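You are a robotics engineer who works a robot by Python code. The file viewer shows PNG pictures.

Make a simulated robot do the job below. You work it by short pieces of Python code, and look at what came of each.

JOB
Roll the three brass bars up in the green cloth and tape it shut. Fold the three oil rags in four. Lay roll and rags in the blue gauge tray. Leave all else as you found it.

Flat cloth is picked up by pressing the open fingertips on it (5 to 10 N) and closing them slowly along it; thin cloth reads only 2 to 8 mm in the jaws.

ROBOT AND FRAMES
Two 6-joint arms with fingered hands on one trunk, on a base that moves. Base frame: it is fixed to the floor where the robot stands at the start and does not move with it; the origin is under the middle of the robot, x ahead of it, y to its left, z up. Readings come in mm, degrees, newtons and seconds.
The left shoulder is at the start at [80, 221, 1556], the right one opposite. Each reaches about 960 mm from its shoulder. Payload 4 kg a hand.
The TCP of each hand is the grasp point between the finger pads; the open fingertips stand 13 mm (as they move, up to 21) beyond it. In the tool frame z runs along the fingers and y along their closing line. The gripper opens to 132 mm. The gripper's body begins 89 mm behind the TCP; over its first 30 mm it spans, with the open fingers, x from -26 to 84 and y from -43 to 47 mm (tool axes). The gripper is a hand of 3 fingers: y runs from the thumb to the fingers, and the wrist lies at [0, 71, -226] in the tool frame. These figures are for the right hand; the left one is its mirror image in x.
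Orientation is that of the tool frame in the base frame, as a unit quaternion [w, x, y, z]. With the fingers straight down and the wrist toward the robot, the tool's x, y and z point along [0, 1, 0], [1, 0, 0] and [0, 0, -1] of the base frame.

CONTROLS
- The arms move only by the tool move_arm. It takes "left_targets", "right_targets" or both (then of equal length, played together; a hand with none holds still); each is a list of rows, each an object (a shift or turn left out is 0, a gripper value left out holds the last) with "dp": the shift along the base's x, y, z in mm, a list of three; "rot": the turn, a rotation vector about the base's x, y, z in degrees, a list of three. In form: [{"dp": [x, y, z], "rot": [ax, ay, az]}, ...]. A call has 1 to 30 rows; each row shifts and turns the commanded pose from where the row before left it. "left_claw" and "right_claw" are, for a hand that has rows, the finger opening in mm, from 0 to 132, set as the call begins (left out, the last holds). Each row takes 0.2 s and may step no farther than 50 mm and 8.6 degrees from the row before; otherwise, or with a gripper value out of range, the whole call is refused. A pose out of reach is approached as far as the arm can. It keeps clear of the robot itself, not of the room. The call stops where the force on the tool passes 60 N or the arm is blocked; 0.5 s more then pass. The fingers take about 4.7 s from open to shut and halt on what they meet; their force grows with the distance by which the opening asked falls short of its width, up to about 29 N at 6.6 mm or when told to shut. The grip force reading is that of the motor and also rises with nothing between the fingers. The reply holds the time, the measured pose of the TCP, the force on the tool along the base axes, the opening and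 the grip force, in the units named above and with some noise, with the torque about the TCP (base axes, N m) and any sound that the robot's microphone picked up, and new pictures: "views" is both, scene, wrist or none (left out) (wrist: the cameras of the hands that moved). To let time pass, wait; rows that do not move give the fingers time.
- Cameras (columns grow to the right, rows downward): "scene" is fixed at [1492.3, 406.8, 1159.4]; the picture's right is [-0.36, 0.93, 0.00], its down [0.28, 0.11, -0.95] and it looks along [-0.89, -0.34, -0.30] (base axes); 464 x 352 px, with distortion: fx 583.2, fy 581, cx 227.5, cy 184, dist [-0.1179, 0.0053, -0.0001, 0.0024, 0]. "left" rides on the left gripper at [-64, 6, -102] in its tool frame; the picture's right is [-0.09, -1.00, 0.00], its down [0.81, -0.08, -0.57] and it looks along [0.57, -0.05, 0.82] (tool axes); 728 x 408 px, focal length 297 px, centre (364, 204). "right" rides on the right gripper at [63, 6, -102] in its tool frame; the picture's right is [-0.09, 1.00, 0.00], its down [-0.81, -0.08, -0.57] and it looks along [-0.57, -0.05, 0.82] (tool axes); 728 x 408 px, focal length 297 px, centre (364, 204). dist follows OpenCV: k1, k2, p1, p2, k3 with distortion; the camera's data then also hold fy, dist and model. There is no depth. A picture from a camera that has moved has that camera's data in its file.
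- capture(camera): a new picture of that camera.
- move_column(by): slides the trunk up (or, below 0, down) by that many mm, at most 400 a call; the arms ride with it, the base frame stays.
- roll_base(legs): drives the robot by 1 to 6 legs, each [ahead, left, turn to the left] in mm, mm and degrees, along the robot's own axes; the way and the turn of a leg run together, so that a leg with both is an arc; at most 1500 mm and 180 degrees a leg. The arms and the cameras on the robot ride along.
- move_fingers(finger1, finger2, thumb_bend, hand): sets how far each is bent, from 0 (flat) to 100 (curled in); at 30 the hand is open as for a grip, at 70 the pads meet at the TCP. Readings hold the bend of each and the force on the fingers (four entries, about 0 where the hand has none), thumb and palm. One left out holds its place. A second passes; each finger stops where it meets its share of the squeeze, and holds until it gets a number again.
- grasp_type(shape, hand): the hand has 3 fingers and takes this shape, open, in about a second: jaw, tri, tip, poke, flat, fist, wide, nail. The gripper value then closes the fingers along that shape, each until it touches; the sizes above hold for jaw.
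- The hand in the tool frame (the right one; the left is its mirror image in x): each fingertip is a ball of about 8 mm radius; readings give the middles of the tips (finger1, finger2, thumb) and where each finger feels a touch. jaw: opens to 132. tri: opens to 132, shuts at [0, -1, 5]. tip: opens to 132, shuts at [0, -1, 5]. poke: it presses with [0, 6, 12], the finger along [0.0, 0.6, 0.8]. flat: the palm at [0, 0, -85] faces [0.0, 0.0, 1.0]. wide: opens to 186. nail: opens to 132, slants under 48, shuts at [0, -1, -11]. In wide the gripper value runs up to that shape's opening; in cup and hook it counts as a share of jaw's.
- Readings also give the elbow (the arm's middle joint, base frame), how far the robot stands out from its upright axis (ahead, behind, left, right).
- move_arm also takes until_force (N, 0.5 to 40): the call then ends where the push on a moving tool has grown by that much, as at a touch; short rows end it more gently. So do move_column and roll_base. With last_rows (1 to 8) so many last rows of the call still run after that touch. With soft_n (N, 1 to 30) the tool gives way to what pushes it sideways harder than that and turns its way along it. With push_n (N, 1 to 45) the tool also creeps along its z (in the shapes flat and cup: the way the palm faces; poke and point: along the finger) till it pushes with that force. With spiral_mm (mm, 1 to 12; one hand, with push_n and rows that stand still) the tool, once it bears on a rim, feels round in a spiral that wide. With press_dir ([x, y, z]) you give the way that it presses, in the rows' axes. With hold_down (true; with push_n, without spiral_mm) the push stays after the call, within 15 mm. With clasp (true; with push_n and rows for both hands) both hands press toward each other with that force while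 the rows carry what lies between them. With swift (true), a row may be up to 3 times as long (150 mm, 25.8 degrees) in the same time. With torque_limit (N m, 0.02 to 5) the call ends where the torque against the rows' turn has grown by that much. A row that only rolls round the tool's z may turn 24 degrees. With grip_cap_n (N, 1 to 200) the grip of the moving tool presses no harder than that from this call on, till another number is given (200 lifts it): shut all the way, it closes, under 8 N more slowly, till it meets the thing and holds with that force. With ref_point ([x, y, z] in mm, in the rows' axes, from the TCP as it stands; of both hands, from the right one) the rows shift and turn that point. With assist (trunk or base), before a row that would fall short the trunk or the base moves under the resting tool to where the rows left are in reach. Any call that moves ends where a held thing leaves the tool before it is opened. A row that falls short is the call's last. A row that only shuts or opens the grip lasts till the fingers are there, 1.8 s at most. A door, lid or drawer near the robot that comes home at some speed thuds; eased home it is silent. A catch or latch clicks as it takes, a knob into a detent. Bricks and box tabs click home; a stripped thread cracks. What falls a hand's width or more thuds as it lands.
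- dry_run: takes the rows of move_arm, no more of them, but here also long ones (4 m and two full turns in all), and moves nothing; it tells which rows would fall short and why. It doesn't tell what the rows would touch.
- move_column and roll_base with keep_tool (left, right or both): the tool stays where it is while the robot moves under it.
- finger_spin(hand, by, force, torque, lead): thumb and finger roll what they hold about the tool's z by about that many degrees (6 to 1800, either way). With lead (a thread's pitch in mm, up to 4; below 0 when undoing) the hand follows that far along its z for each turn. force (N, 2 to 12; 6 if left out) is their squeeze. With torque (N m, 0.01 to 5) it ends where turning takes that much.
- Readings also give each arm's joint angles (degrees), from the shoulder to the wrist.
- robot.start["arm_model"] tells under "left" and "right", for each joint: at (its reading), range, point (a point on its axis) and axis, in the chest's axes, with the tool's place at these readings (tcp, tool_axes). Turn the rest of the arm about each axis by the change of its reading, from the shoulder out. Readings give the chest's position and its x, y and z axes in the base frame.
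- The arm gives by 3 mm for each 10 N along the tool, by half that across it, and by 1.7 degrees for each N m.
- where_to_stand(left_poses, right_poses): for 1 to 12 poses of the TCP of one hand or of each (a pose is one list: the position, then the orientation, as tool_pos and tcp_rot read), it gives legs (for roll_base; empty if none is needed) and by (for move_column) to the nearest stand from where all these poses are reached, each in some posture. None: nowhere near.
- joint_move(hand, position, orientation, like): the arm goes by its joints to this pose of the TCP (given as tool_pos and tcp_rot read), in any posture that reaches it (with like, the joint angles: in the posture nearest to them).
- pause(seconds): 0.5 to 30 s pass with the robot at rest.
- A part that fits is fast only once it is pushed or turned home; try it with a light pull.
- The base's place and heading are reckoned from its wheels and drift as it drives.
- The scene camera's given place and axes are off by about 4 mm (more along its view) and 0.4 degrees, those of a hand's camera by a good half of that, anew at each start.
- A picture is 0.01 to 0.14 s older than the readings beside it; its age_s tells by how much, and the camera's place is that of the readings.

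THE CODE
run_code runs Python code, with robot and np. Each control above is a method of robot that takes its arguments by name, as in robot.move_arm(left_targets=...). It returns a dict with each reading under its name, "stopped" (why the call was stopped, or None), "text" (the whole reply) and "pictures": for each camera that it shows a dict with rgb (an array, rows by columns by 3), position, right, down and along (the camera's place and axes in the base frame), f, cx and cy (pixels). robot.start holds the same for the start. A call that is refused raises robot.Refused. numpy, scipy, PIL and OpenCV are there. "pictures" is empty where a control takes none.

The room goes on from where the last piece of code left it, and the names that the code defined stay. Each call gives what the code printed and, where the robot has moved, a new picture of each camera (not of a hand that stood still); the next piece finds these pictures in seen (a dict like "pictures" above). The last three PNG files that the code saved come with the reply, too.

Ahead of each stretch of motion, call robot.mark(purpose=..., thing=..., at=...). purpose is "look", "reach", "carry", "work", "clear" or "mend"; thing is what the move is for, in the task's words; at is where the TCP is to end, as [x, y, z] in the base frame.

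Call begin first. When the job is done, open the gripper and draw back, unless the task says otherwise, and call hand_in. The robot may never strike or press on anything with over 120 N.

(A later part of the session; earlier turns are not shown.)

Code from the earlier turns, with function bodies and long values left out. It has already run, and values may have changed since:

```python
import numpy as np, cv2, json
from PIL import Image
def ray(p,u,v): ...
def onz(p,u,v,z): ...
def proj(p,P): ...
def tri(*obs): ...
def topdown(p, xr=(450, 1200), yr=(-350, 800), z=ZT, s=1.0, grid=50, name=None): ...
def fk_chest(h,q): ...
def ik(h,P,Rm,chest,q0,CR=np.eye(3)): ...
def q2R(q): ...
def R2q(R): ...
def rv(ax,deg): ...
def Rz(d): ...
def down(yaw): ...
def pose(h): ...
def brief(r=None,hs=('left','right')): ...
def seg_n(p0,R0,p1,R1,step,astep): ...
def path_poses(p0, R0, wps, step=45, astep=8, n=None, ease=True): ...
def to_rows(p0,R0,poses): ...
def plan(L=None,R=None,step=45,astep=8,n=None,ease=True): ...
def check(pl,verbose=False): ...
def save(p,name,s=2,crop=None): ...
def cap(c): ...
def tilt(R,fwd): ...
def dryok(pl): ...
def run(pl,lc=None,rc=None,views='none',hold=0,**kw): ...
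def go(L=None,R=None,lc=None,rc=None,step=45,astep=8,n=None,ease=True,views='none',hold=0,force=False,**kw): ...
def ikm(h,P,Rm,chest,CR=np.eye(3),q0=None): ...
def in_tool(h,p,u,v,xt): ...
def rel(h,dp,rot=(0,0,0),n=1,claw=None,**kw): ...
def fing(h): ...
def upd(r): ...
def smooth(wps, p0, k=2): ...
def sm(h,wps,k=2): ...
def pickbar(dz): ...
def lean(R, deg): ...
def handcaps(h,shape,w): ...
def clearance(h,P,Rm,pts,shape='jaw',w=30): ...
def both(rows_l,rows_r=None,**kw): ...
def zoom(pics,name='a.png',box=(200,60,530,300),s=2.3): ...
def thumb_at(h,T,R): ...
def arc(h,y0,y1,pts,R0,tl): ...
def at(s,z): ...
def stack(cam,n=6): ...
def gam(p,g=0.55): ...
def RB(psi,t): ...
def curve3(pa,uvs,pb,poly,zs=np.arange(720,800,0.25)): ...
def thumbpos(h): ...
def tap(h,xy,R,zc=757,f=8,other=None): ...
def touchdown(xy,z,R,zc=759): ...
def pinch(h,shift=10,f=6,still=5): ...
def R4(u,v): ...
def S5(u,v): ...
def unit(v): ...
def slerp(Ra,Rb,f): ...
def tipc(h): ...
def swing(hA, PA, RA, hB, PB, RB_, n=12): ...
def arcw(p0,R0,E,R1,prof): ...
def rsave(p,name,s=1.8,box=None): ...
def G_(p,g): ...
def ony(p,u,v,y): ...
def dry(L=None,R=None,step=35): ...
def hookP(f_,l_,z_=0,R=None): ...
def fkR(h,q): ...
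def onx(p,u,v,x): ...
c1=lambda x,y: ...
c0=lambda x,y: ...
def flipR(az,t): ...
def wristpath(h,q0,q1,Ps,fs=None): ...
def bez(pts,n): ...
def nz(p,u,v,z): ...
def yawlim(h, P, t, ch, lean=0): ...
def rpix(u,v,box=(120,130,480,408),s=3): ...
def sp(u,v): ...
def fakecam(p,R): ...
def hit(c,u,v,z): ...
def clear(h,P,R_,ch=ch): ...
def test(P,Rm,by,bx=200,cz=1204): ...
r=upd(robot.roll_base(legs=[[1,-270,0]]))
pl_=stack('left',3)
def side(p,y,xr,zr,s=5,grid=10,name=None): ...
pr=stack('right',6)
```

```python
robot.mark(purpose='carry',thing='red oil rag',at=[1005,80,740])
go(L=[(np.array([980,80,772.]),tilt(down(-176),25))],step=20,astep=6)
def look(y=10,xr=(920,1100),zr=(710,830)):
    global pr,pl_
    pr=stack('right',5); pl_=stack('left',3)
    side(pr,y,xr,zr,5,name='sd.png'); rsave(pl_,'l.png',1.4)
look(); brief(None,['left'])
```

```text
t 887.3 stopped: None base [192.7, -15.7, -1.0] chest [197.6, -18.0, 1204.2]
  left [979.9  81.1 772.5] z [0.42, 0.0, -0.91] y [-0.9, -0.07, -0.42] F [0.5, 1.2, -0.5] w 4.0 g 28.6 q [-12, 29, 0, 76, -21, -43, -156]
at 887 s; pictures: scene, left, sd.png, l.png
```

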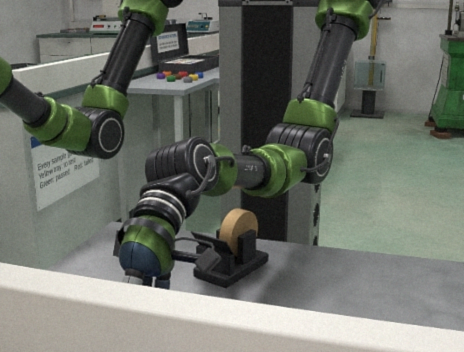

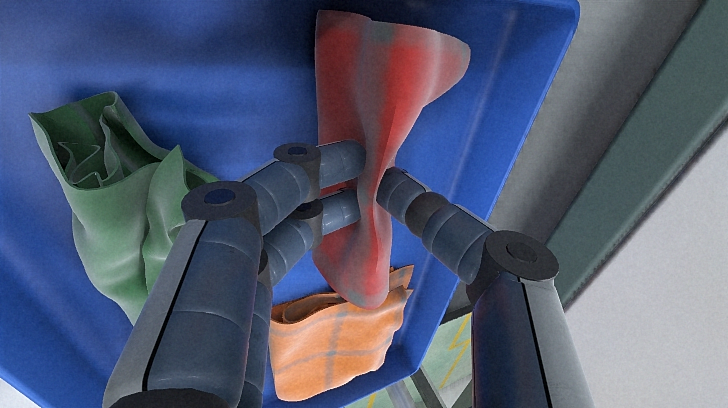

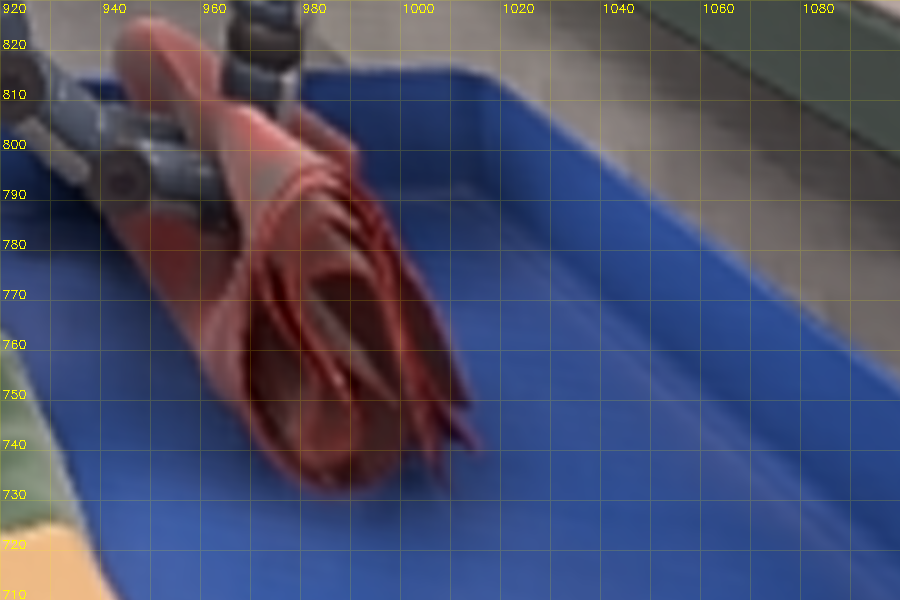

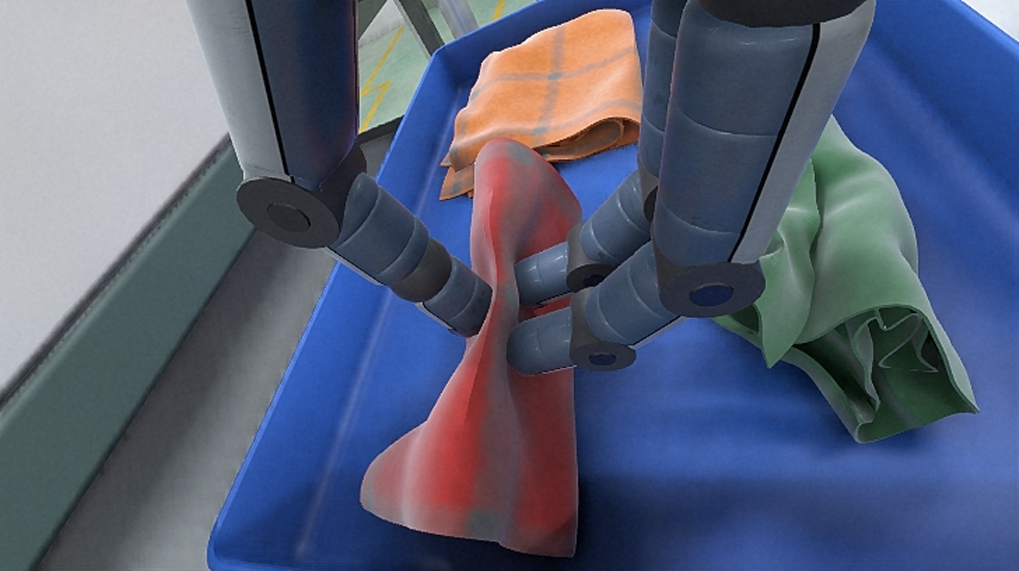

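```python
go(L=[(np.array([987,80,763.]),tilt(down(-176),20)),(np.array([1005,80,757.]),tilt(down(-176),12)),(np.array([1024,80,753.]),tilt(down(-176),4))],step=10,astep=5)
look(); brief(None,['left'])
```

```text
t 889.2 stopped: None base [192.7, -15.7, -1.0] chest [198.1, -18.0, 1204.2]
  left [1024.8   79.6  751.9] z [0.07, -0.0, -1.0] y [-1.0, -0.07, -0.07] F [-0.3, 0.8, -0.3] w 3.8 g 29.0 q [-10, 55, 0, 33, -14, -46, -159]
at 889 s; pictures: scene, left, sd.png, l.png
```

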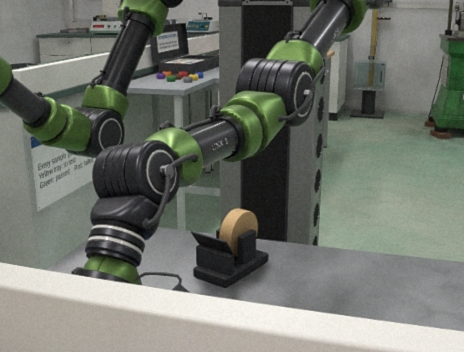

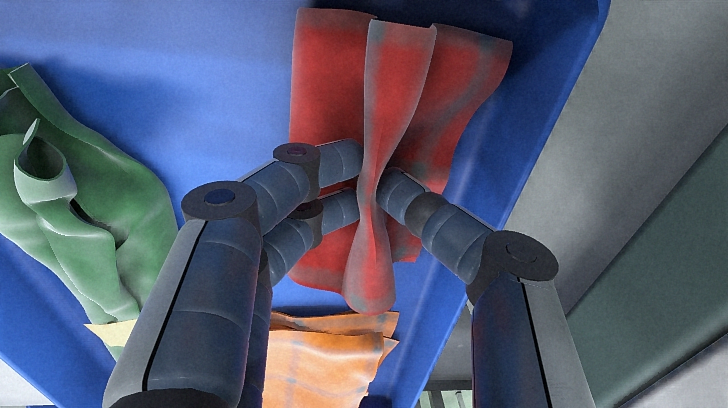

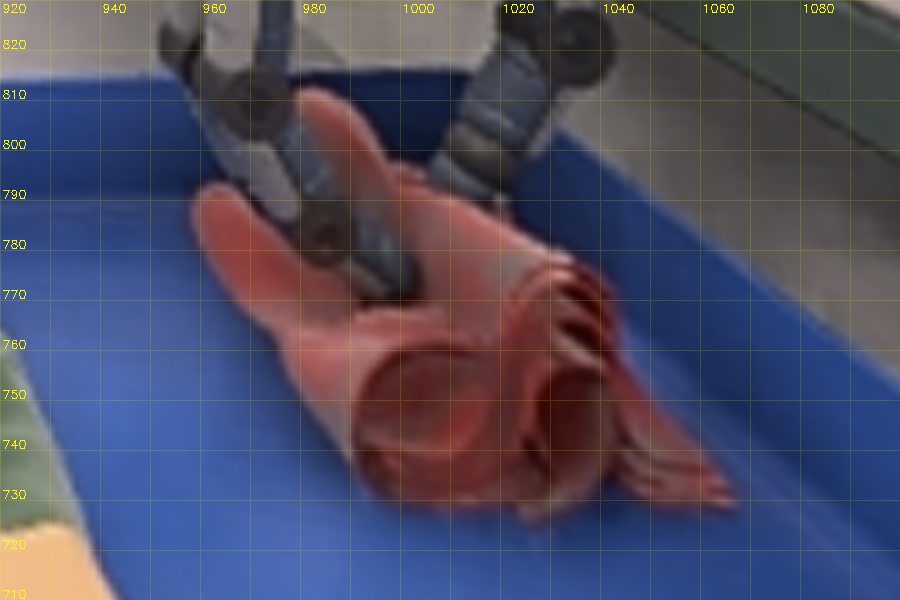

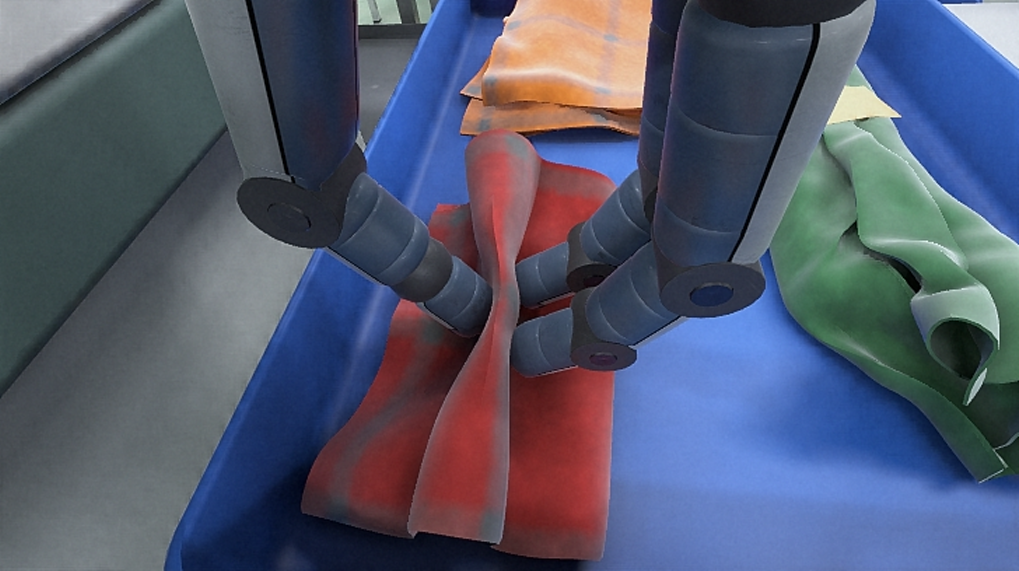

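```python
go(L=[(np.array([1012,80,757.]),tilt(down(-176),3)),(np.array([992,80,755.]),tilt(down(-176),2))],step=8,astep=5)
look(); brief(None,['left'])
```

```text
t 891.0 stopped: None base [192.7, -15.7, -1.0] chest [198.0, -17.9, 1204.2]
  left [991.7  80.5 755.9] z [0.04, -0.0, -1.0] y [-1.0, -0.07, -0.04] F [0.5, 0.4, -0.1] w 3.8 g 29.3 q [-10, 47, 0, 50, -12, -56, -162]
at 891 s; pictures: scene, left, sd.png, l.png
```

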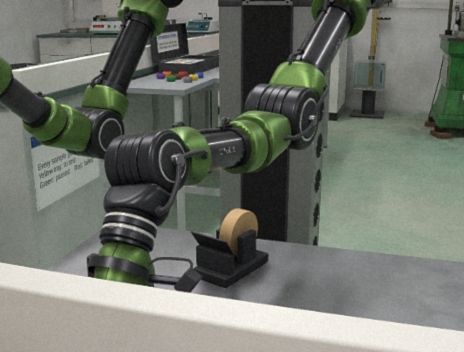

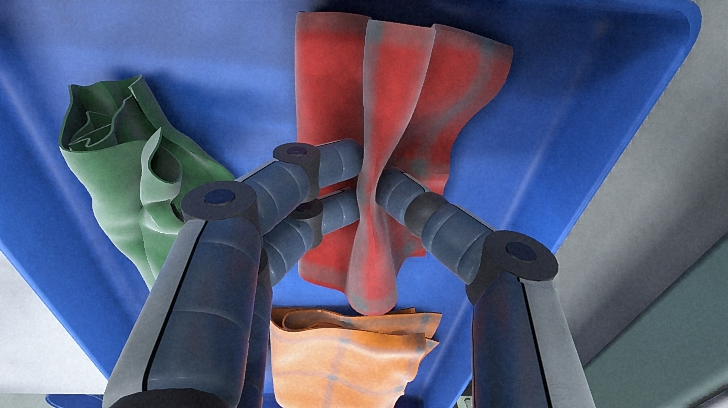

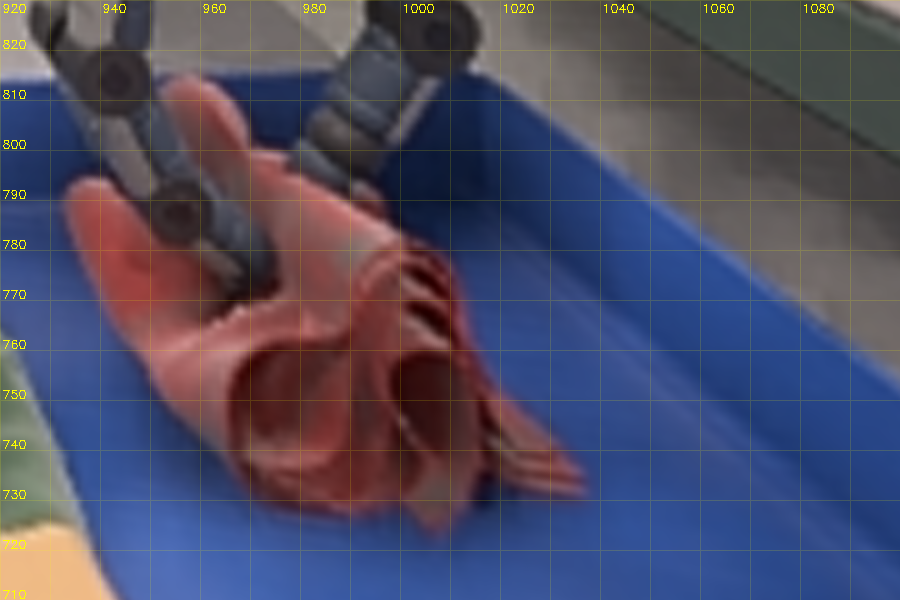

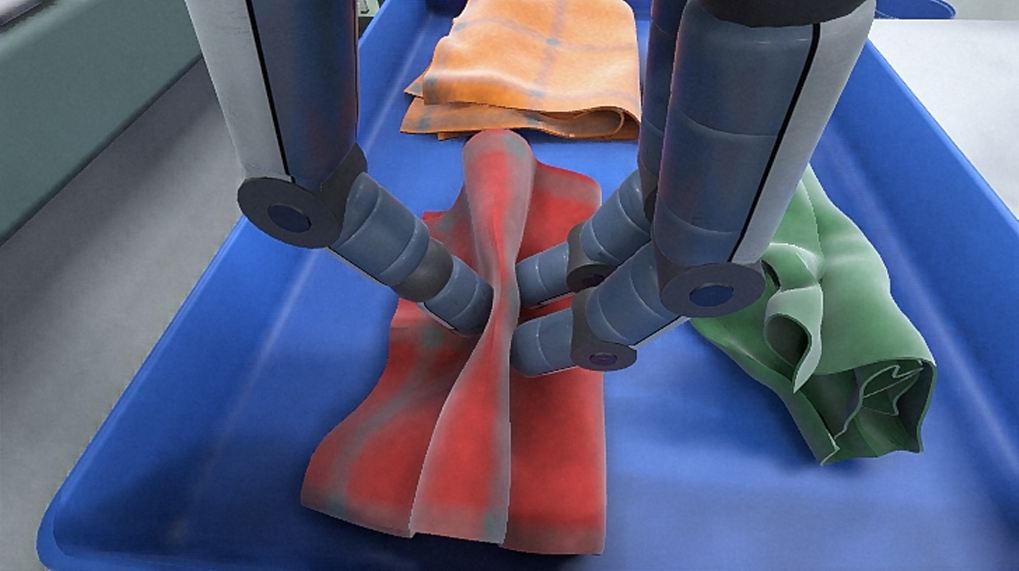

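```python
pr=stack('right',16)
uv=proj(pr,np.array([[1000,10,750.]]))[0]; print(uv)
u,v=int(uv[0]),int(uv[1])
im=pr['rgb'][v-35:v+45,u-45:u+55][::-1,::-1].astype(float)
im=np.clip((im/255)**0.6*255*1.1,0,255).astype(np.uint8)
Image.fromarray(cv2.resize(im,None,fx=11,fy=11,interpolation=cv2.INTER_LANCZOS4)).save('z.png')
```

```text
[378.2 228.4]
at 891 s; pictures: z.png
```

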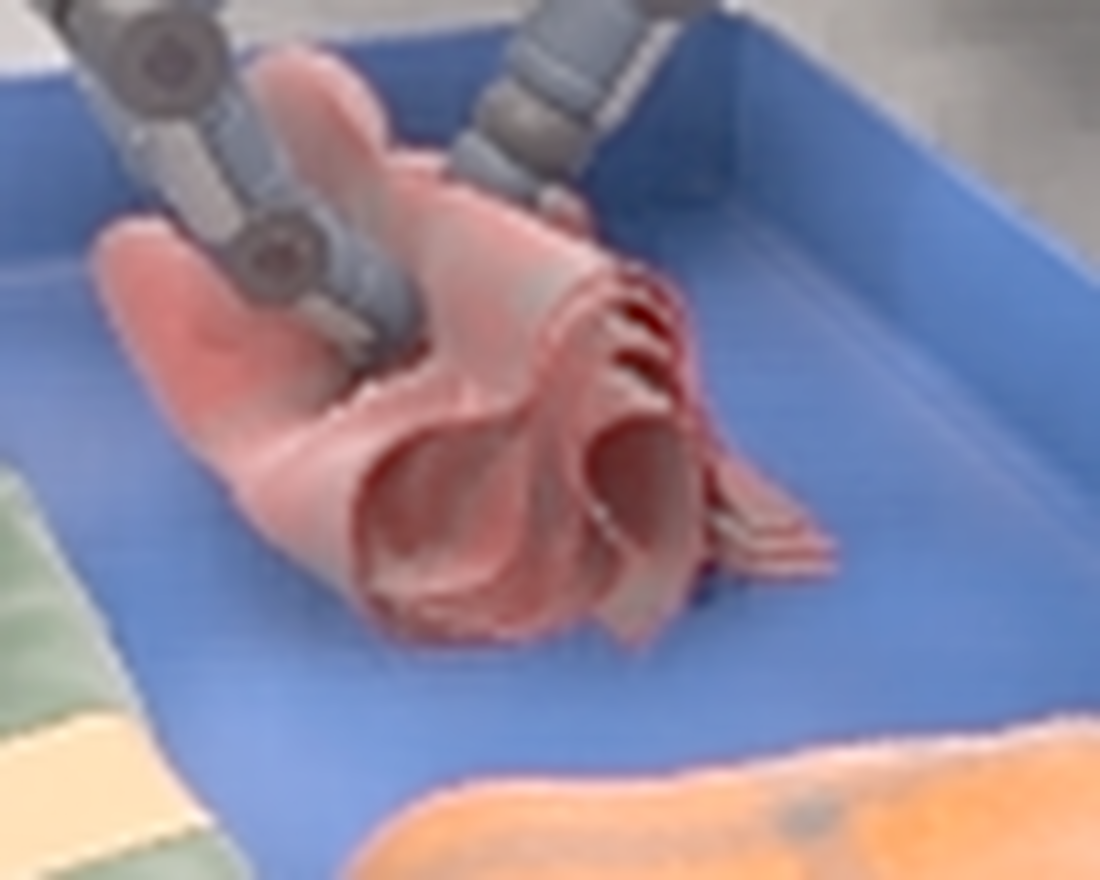

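```python
go(L=[(np.array([992,80,763.]),tilt(down(-176),4)),(np.array([986,80,761.]),tilt(down(-176),5)),(np.array([978,80,753.]),tilt(down(-176),5))],step=5,astep=5)
look(); brief(None,['left'])
```

```text
t 892.5 stopped: None base [192.7, -15.7, -1.0] chest [197.8, -18.0, 1204.2]
  left [977.4  79.7 753.5] z [0.08, 0.0, -1.0] y [-0.99, -0.07, -0.08] F [0.3, 0.6, 0.2] w 3.8 g 29.2 q [-11, 42, 0, 59, -13, -57, -161]
at 893 s; pictures: scene, left, sd.png, l.png
```

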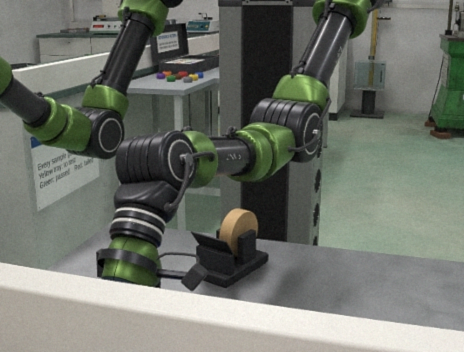

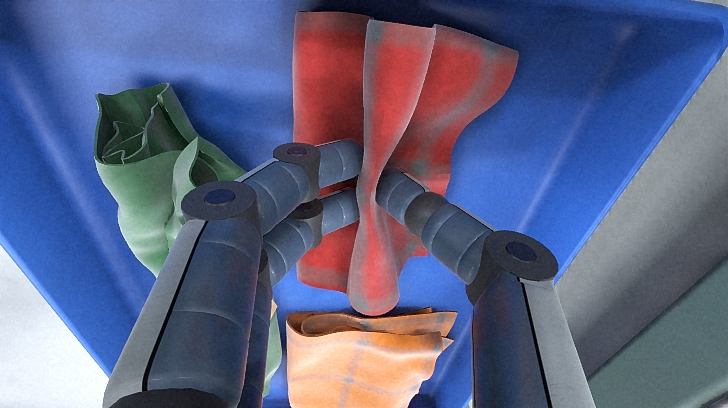

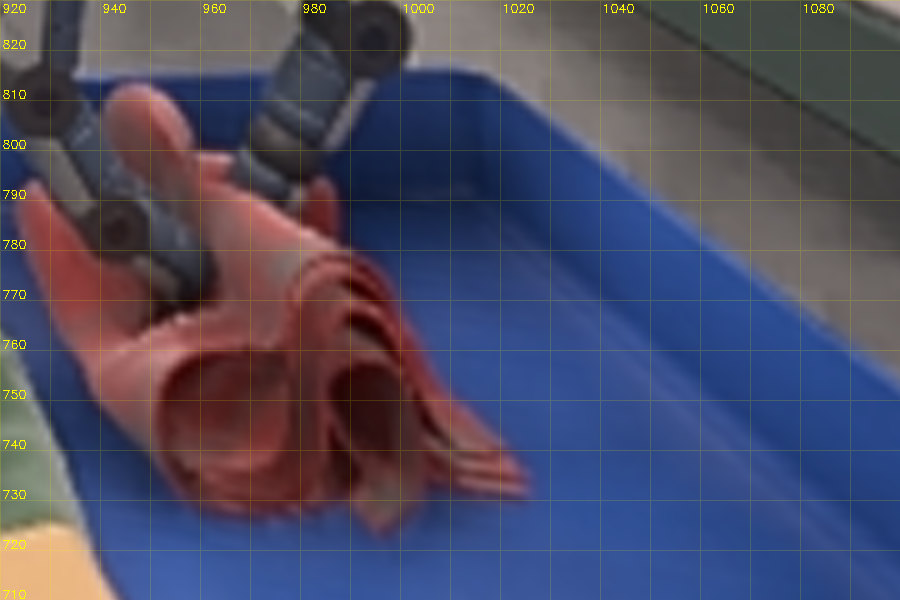

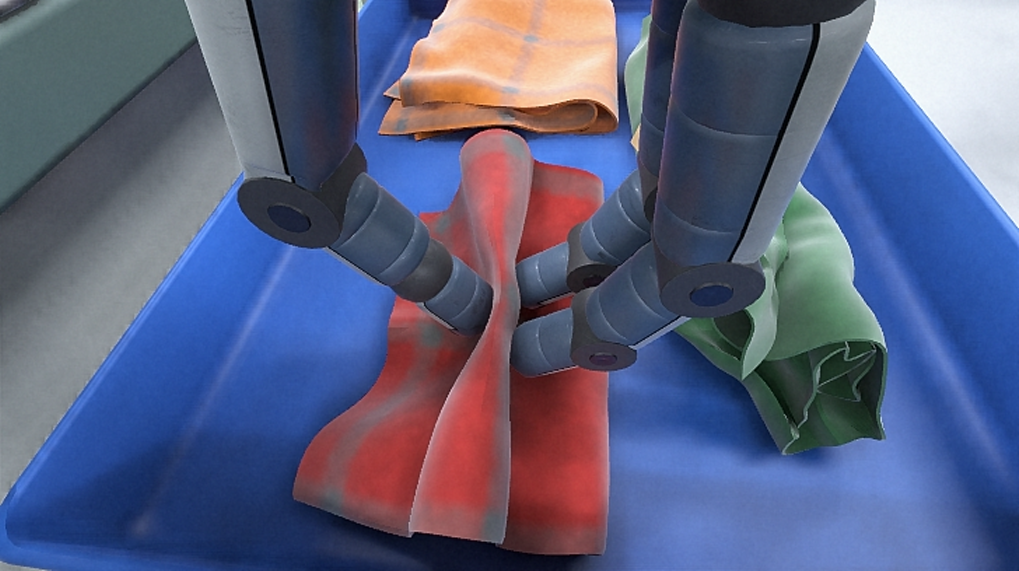

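```python
go(L=[(np.array([985,80,762.]),tilt(down(-176),5)),(np.array([1022,80,763.]),tilt(down(-176),5)),(np.array([1012,80,754.]),tilt(down(-176),3)),(np.array([1000,80,743.]),tilt(down(-176),0))],step=8,astep=5)
look(); brief(None,['left'])
```

```text
t 895.2 stopped: None base [192.7, -15.7, -1.0] chest [197.9, -18.0, 1204.2]
  left [1001.    80.   742.6] z [0.01, -0.0, -1.0] y [-1.0, -0.07, -0.01] F [0.5, 0.3, 2.1] w 3.8 g 29.7 q [-10, 52, 0, 39, -12, -52, -161]
at 895 s; pictures: scene, left, sd.png, l.png
```

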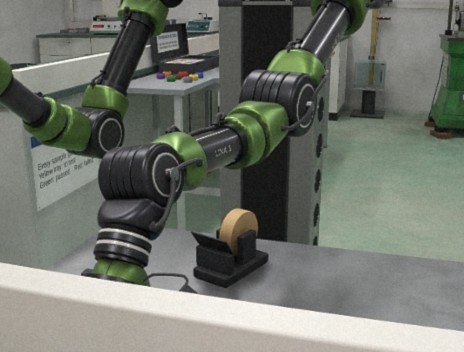

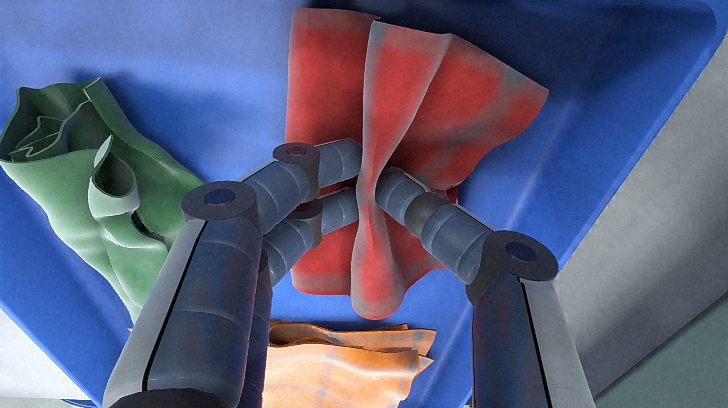

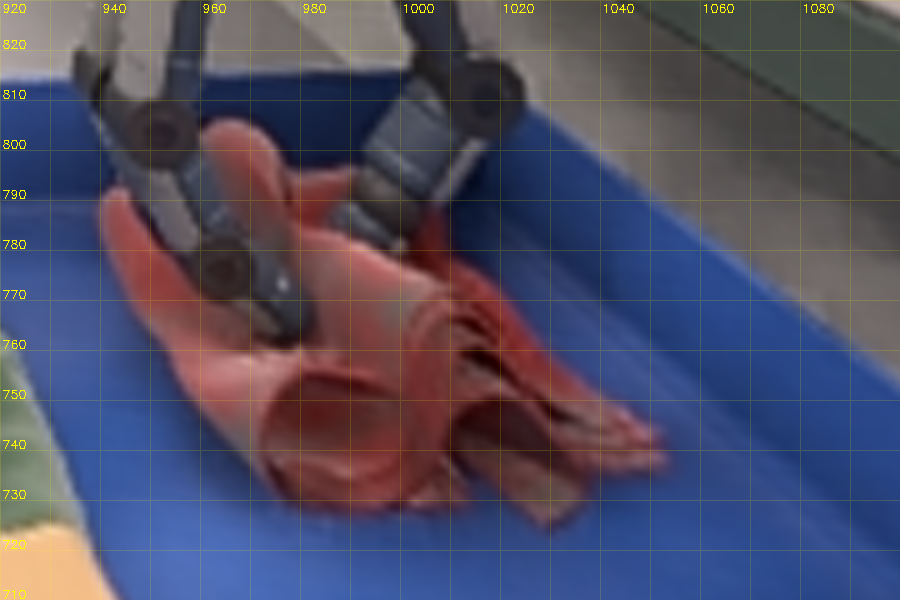

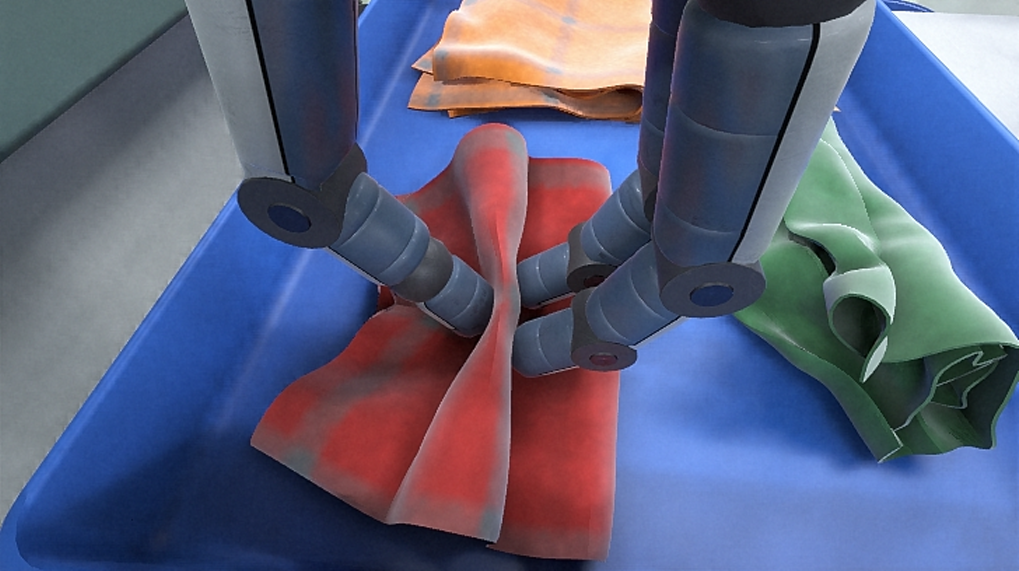

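```python
robot.mark(purpose='clear',thing='red oil rag',at=[1001,80,810])
r=rel('left',[0,0,0.5],n=9,claw=54); brief(r,['left'])
look()
```

```text
t 897.7 stopped: None base [192.7, -15.7, -1.0] chest [198.0, -18.0, 1204.2]
  left [1000.    79.8  742.6] z [0.0, -0.0, -1.0] y [-1.0, -0.07, -0.0] F [0.2, 0.3, 0.1] w 53.1 g 0.0 q [-10, 52, 0, 40, -12, -52, -161]
at 898 s; pictures: scene, left, sd.png, l.png
```

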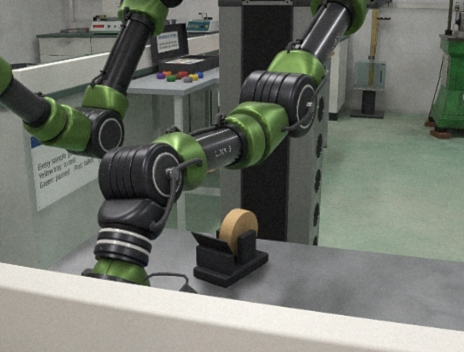

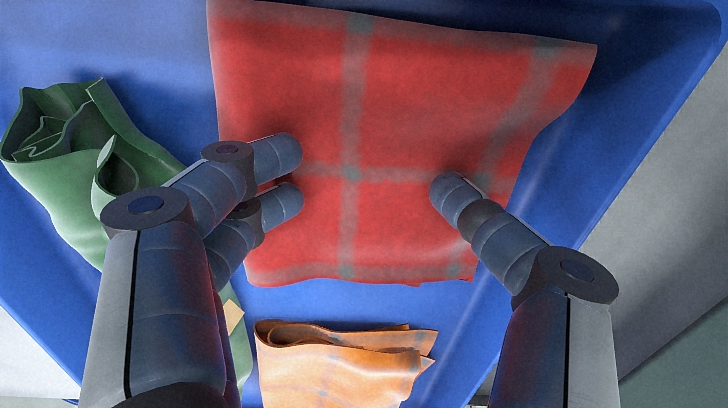

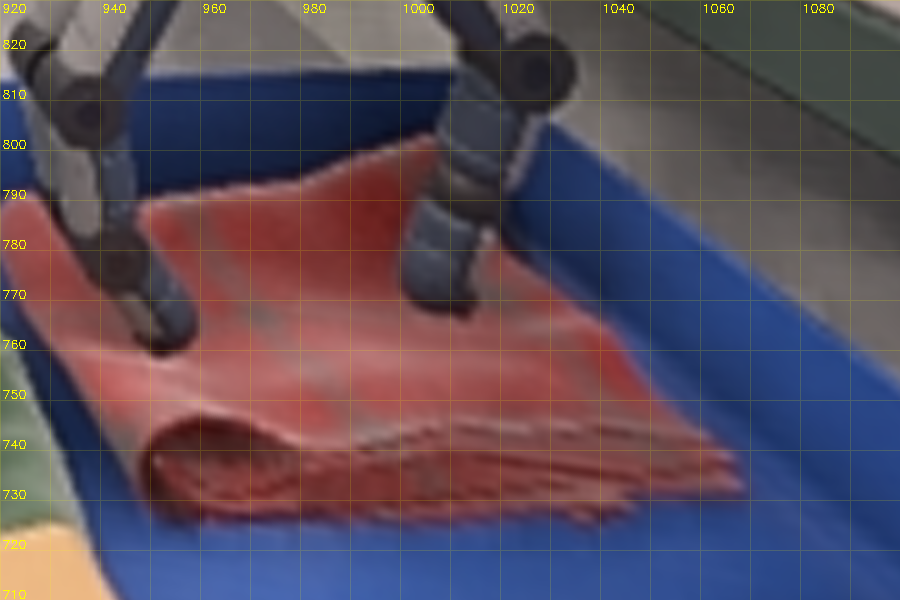

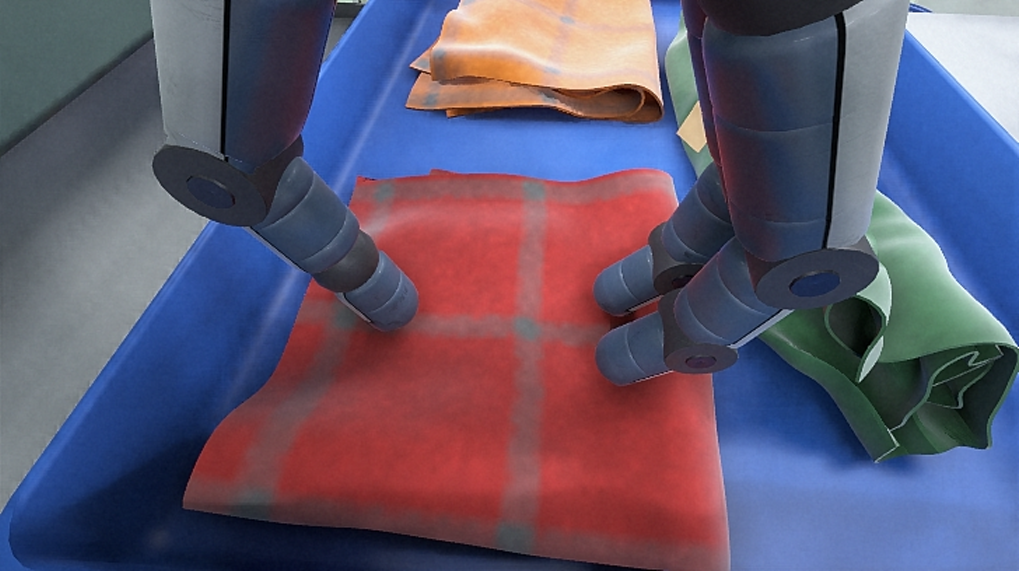

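```python
robot.mark(purpose='reach',thing='white oil rag',at=[848,582,740])
go(L=[(np.array([998,82,785.]),down(-176)),(np.array([960,100,808.]),down(-176)),(np.array([858,126,815.]),down(-176))],step=30)
r=upd(robot.roll_base(legs=[[-18,456,0]])); brief(r)
pr=stack('right',5); pl_=stack('left',3)
rsave(pr,'r.png',6,(400,180,560,300)); rsave(pl_,'l.png',1.5)
topdown(pl_,(740,1000),(460,700),z=732,s=3,grid=20,name='t.png');
```

```text
t 903.4 stopped: None base [186.2, 432.8, -0.8] chest [186.4, 431.8, 1204.2]
  left [846.5 577.6 815.5] z [-0.0, 0.0, -1.0] y [-1.0, -0.07, 0.0] F [0.1, 0.7, -0.3] w 53.3 g 0.1 q [-8, 27, 0, 96, -8, -84, -169]
  right [887.3 184.8 885.3] z [0.21, 0.33, -0.92] y [-0.95, 0.3, -0.11] F [-0.9, -0.3, 0.2] w 90.2 g 0.1 q [8, 31, 0, 98, 11, -79, -162]
at 903 s; pictures: scene, right, left, r.png, l.png, t.png
```

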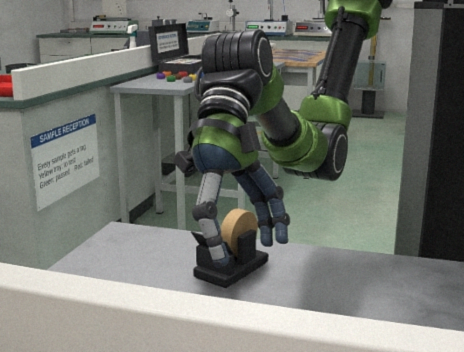

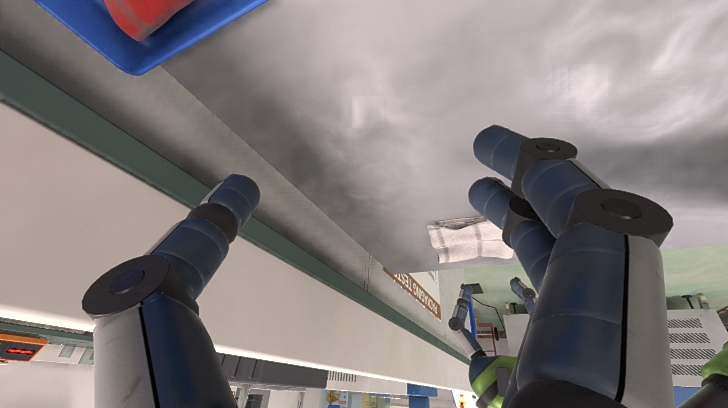

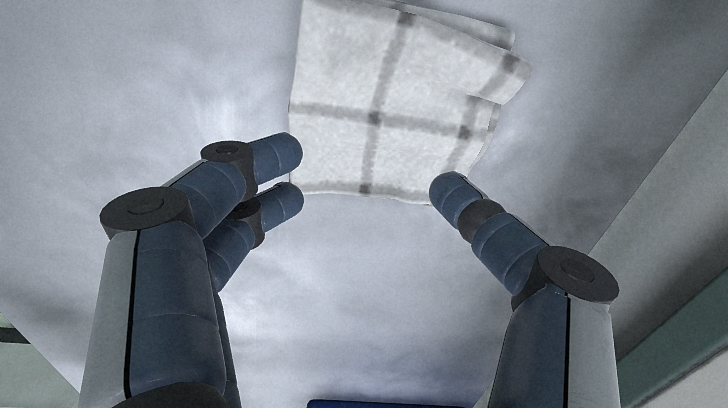

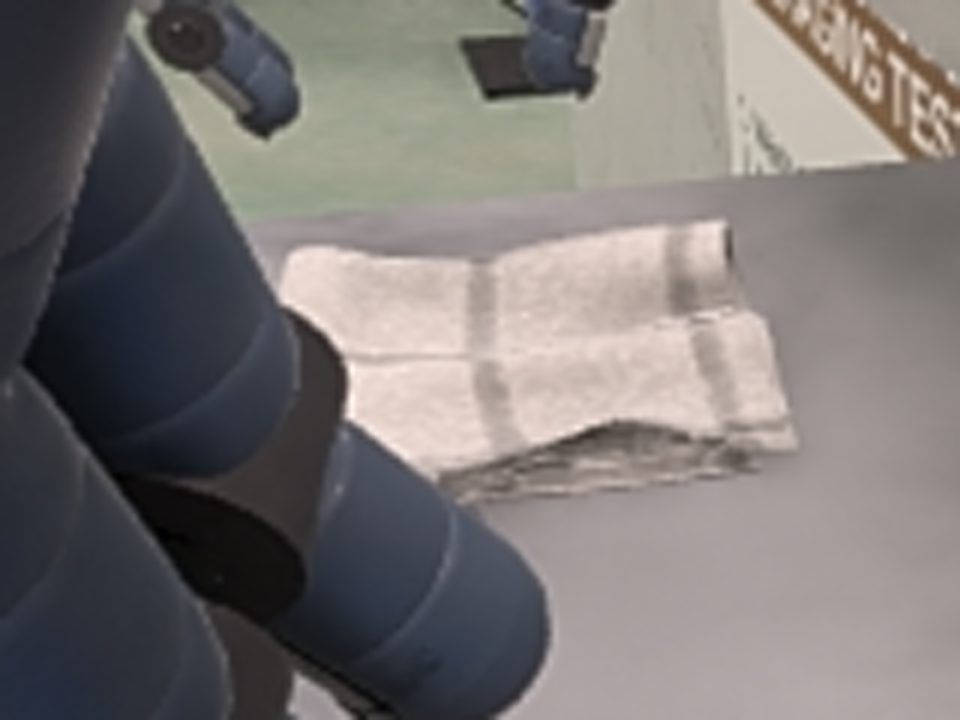

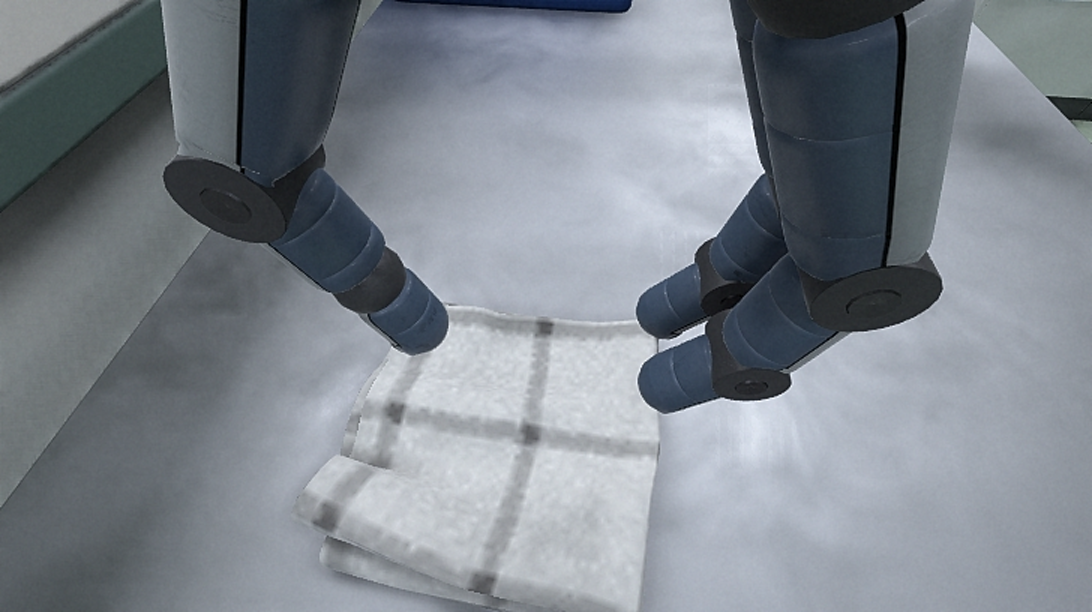

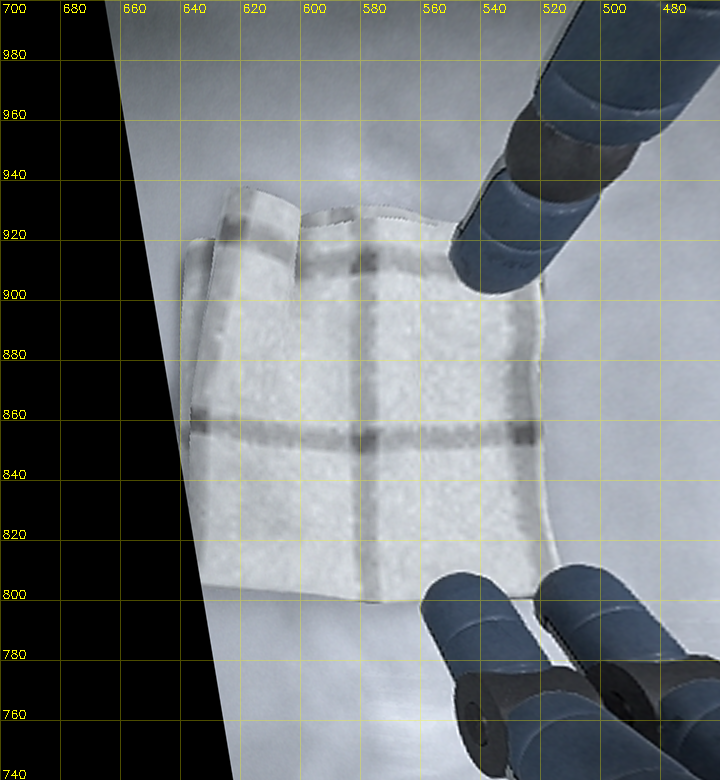

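```python
robot.mark(purpose='reach',thing='white oil rag',at=[850,580,737])
go(L=[(np.array([850,579,743.]),down(-176))],step=20,lc=43)
pinch('left',shift=0,f=8,still=8)
pr=stack('right',5); pl_=stack('left',3)
rsave(pr,'r.png',6,(400,180,560,300)); rsave(pl_,'l.png',1.5)
```

```text
pressed [850.4 578.7 736.3] [-1.9, 1.2, 13.0]
t 911.6 stopped: None base [186.2, 432.9, -0.8] chest [185.4, 431.2, 1204.2]
  left [850.6 578.6 737. ] z [-0.0, 0.0, -1.0] y [-1.0, -0.07, -0.0] F [-1.1, 0.6, 7.7] w 2.7 g 28.9 q [-8, 24, 0, 87, -9, -72, -168]
   tips [[-11.8, 4.6, 6.0], [11.4, 4.2, 5.2], [-1.0, -9.1, 1.8]] ff [0.1, 0.0, 0.0, 0.0, 0.1, 0.0] touch None T [-0.09, 0.08, -0.02]
at 912 s; pictures: scene, left, r.png, l.png
```

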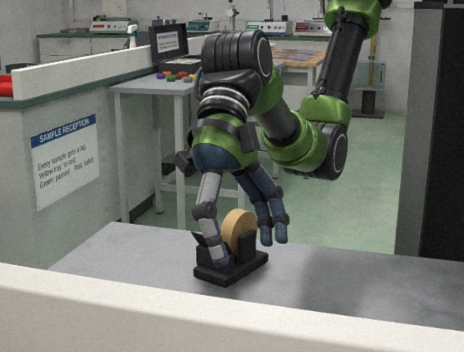

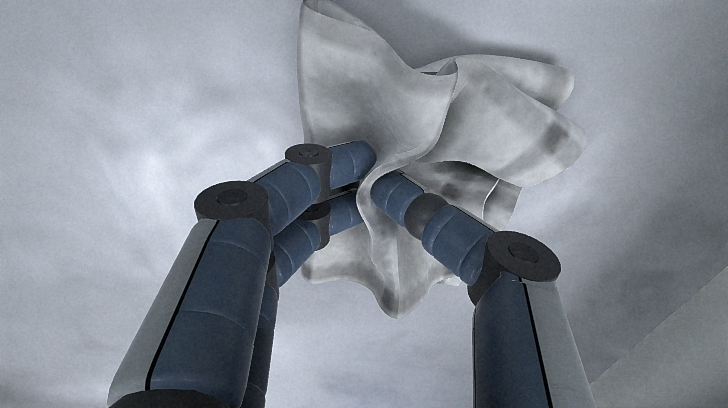

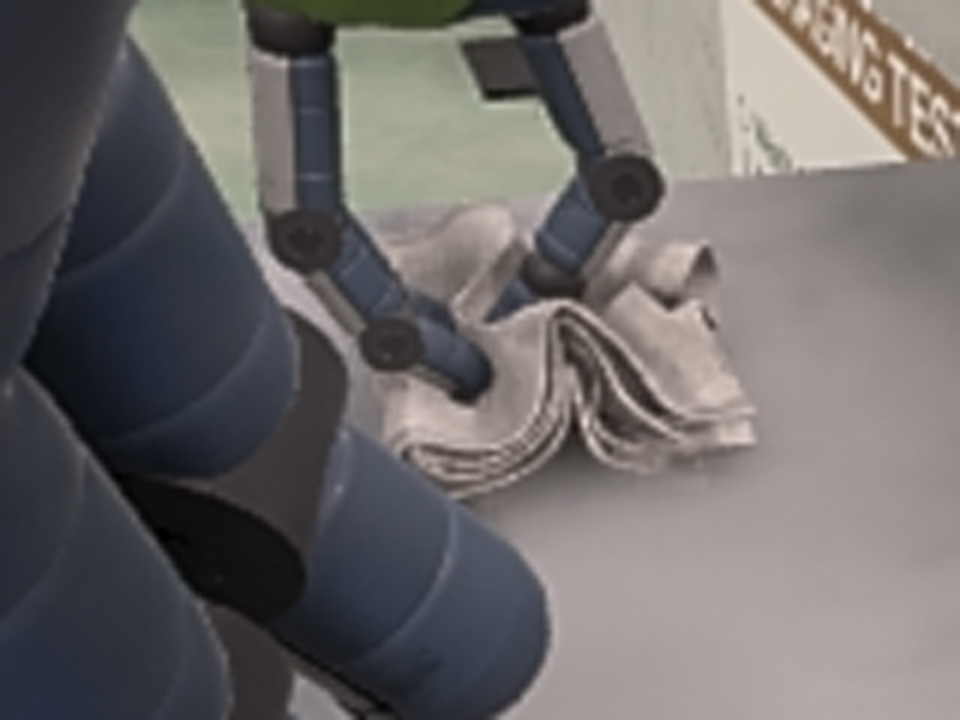

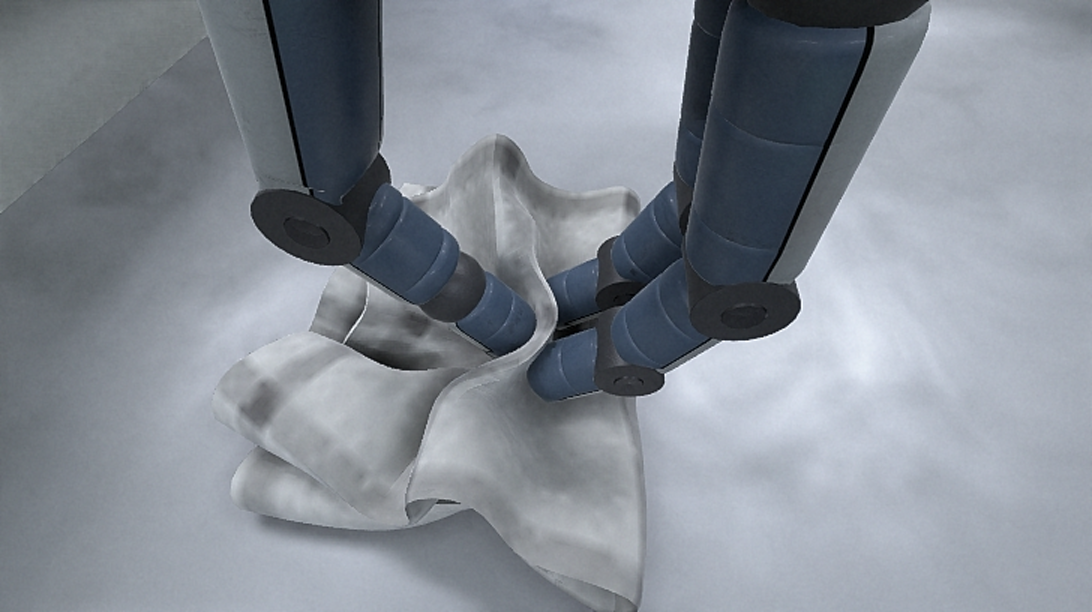

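```python
robot.mark(purpose='carry',thing='white oil rag',at=[1000,-20,750])
r=rel('left',[0,0,45],n=5); brief(r,['left'])
pr=stack('right',5); pl_=stack('left',3)
rsave(pr,'r.png',6,(400,190,560,310)); rsave(pl_,'l.png',1.5)
```

```text
t 913.1 stopped: None base [186.3, 432.9, -0.8] chest [186.4, 431.4, 1204.2]
  left [849.4 578.9 778. ] z [-0.0, 0.0, -1.0] y [-1.0, -0.07, 0.0] F [0.2, 0.4, -0.6] w 2.2 g 29.1 q [-8, 25, 0, 92, -8, -78, -168]
at 913 s; pictures: scene, left, r.png, l.png
```

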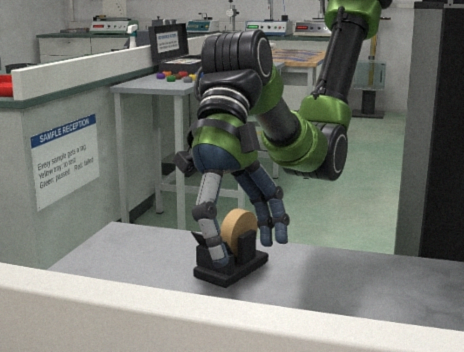

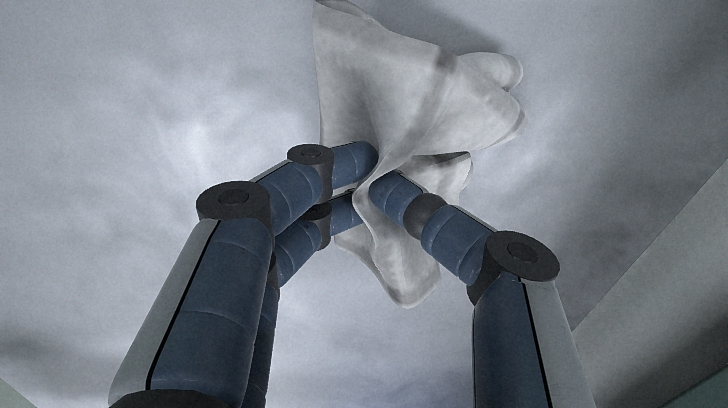

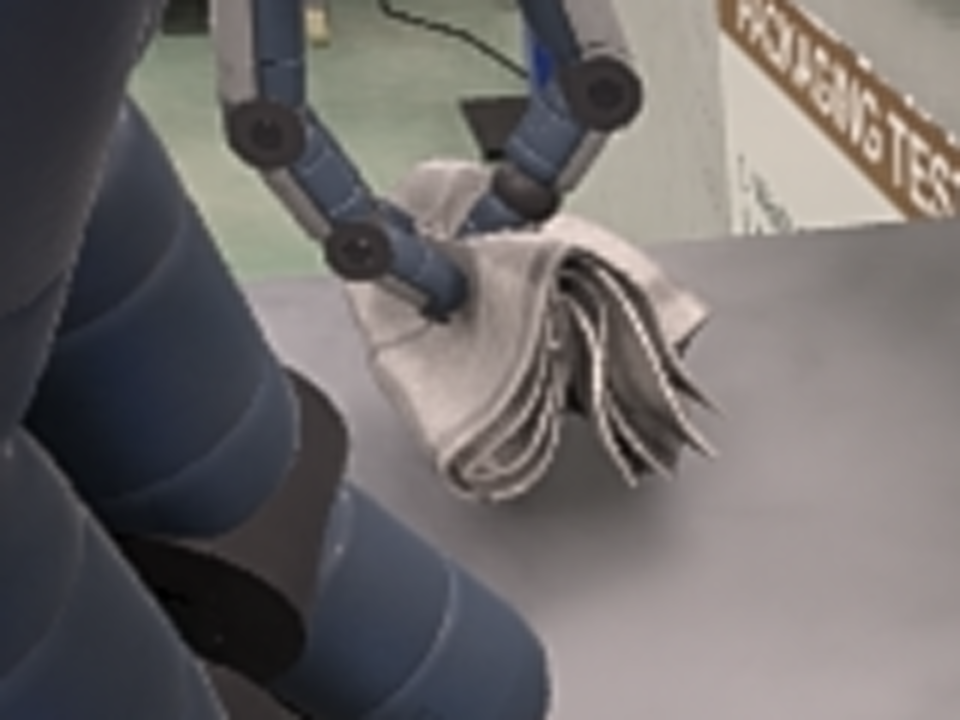

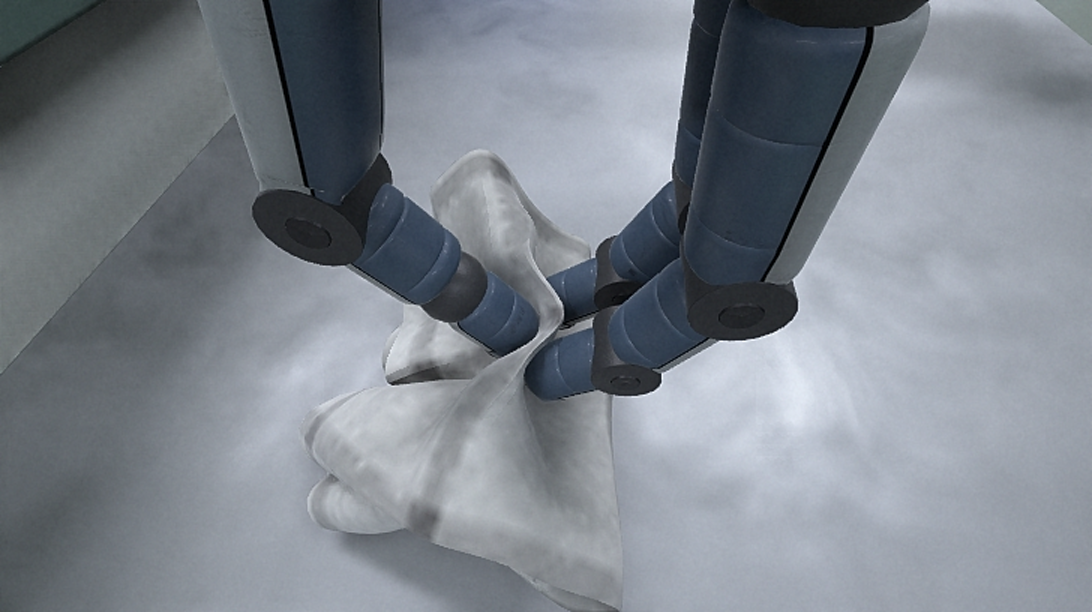

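```python
robot.mark(purpose='carry',thing='white oil rag',at=[1000,-20,750])
go(L=[(np.array([890,560,832.]),down(-176)),(np.array([995,495,848.]),down(-176))],step=25)
r=upd(robot.roll_base(legs=[[17,-514,0]])); brief(r)
pr=stack('right',6); pl_=stack('left',3)
rsave(pr,'r.png',4,(220,90,480,320)); 
side(pr,-85,(920,1100),(740,880),5,name='sd.png')
topdown(pr,(840,1130),(-200,200),z=735,s=2.5,grid=20,name='t.png');
```

```text
t 919.8 stopped: None base [190.5, -80.5, -1.1] chest [195.5, -81.2, 1204.2]
  left [1003.7  -19.3  847.7] z [0.0, -0.0, -1.0] y [-1.0, -0.07, -0.0] F [0.1, 0.5, -0.5] w 2.2 g 29.1 q [-13, 56, 0, 48, -12, -66, -161]
  right [ 895.1 -330.1  884.9] z [0.21, 0.33, -0.92] y [-0.95, 0.3, -0.11] F [-1.5, 0.1, 0.1] w 90.2 g 0.0 q [8, 31, 0, 98, 11, -79, -162]
at 920 s; pictures: scene, right, left, r.png, sd.png, t.png
```

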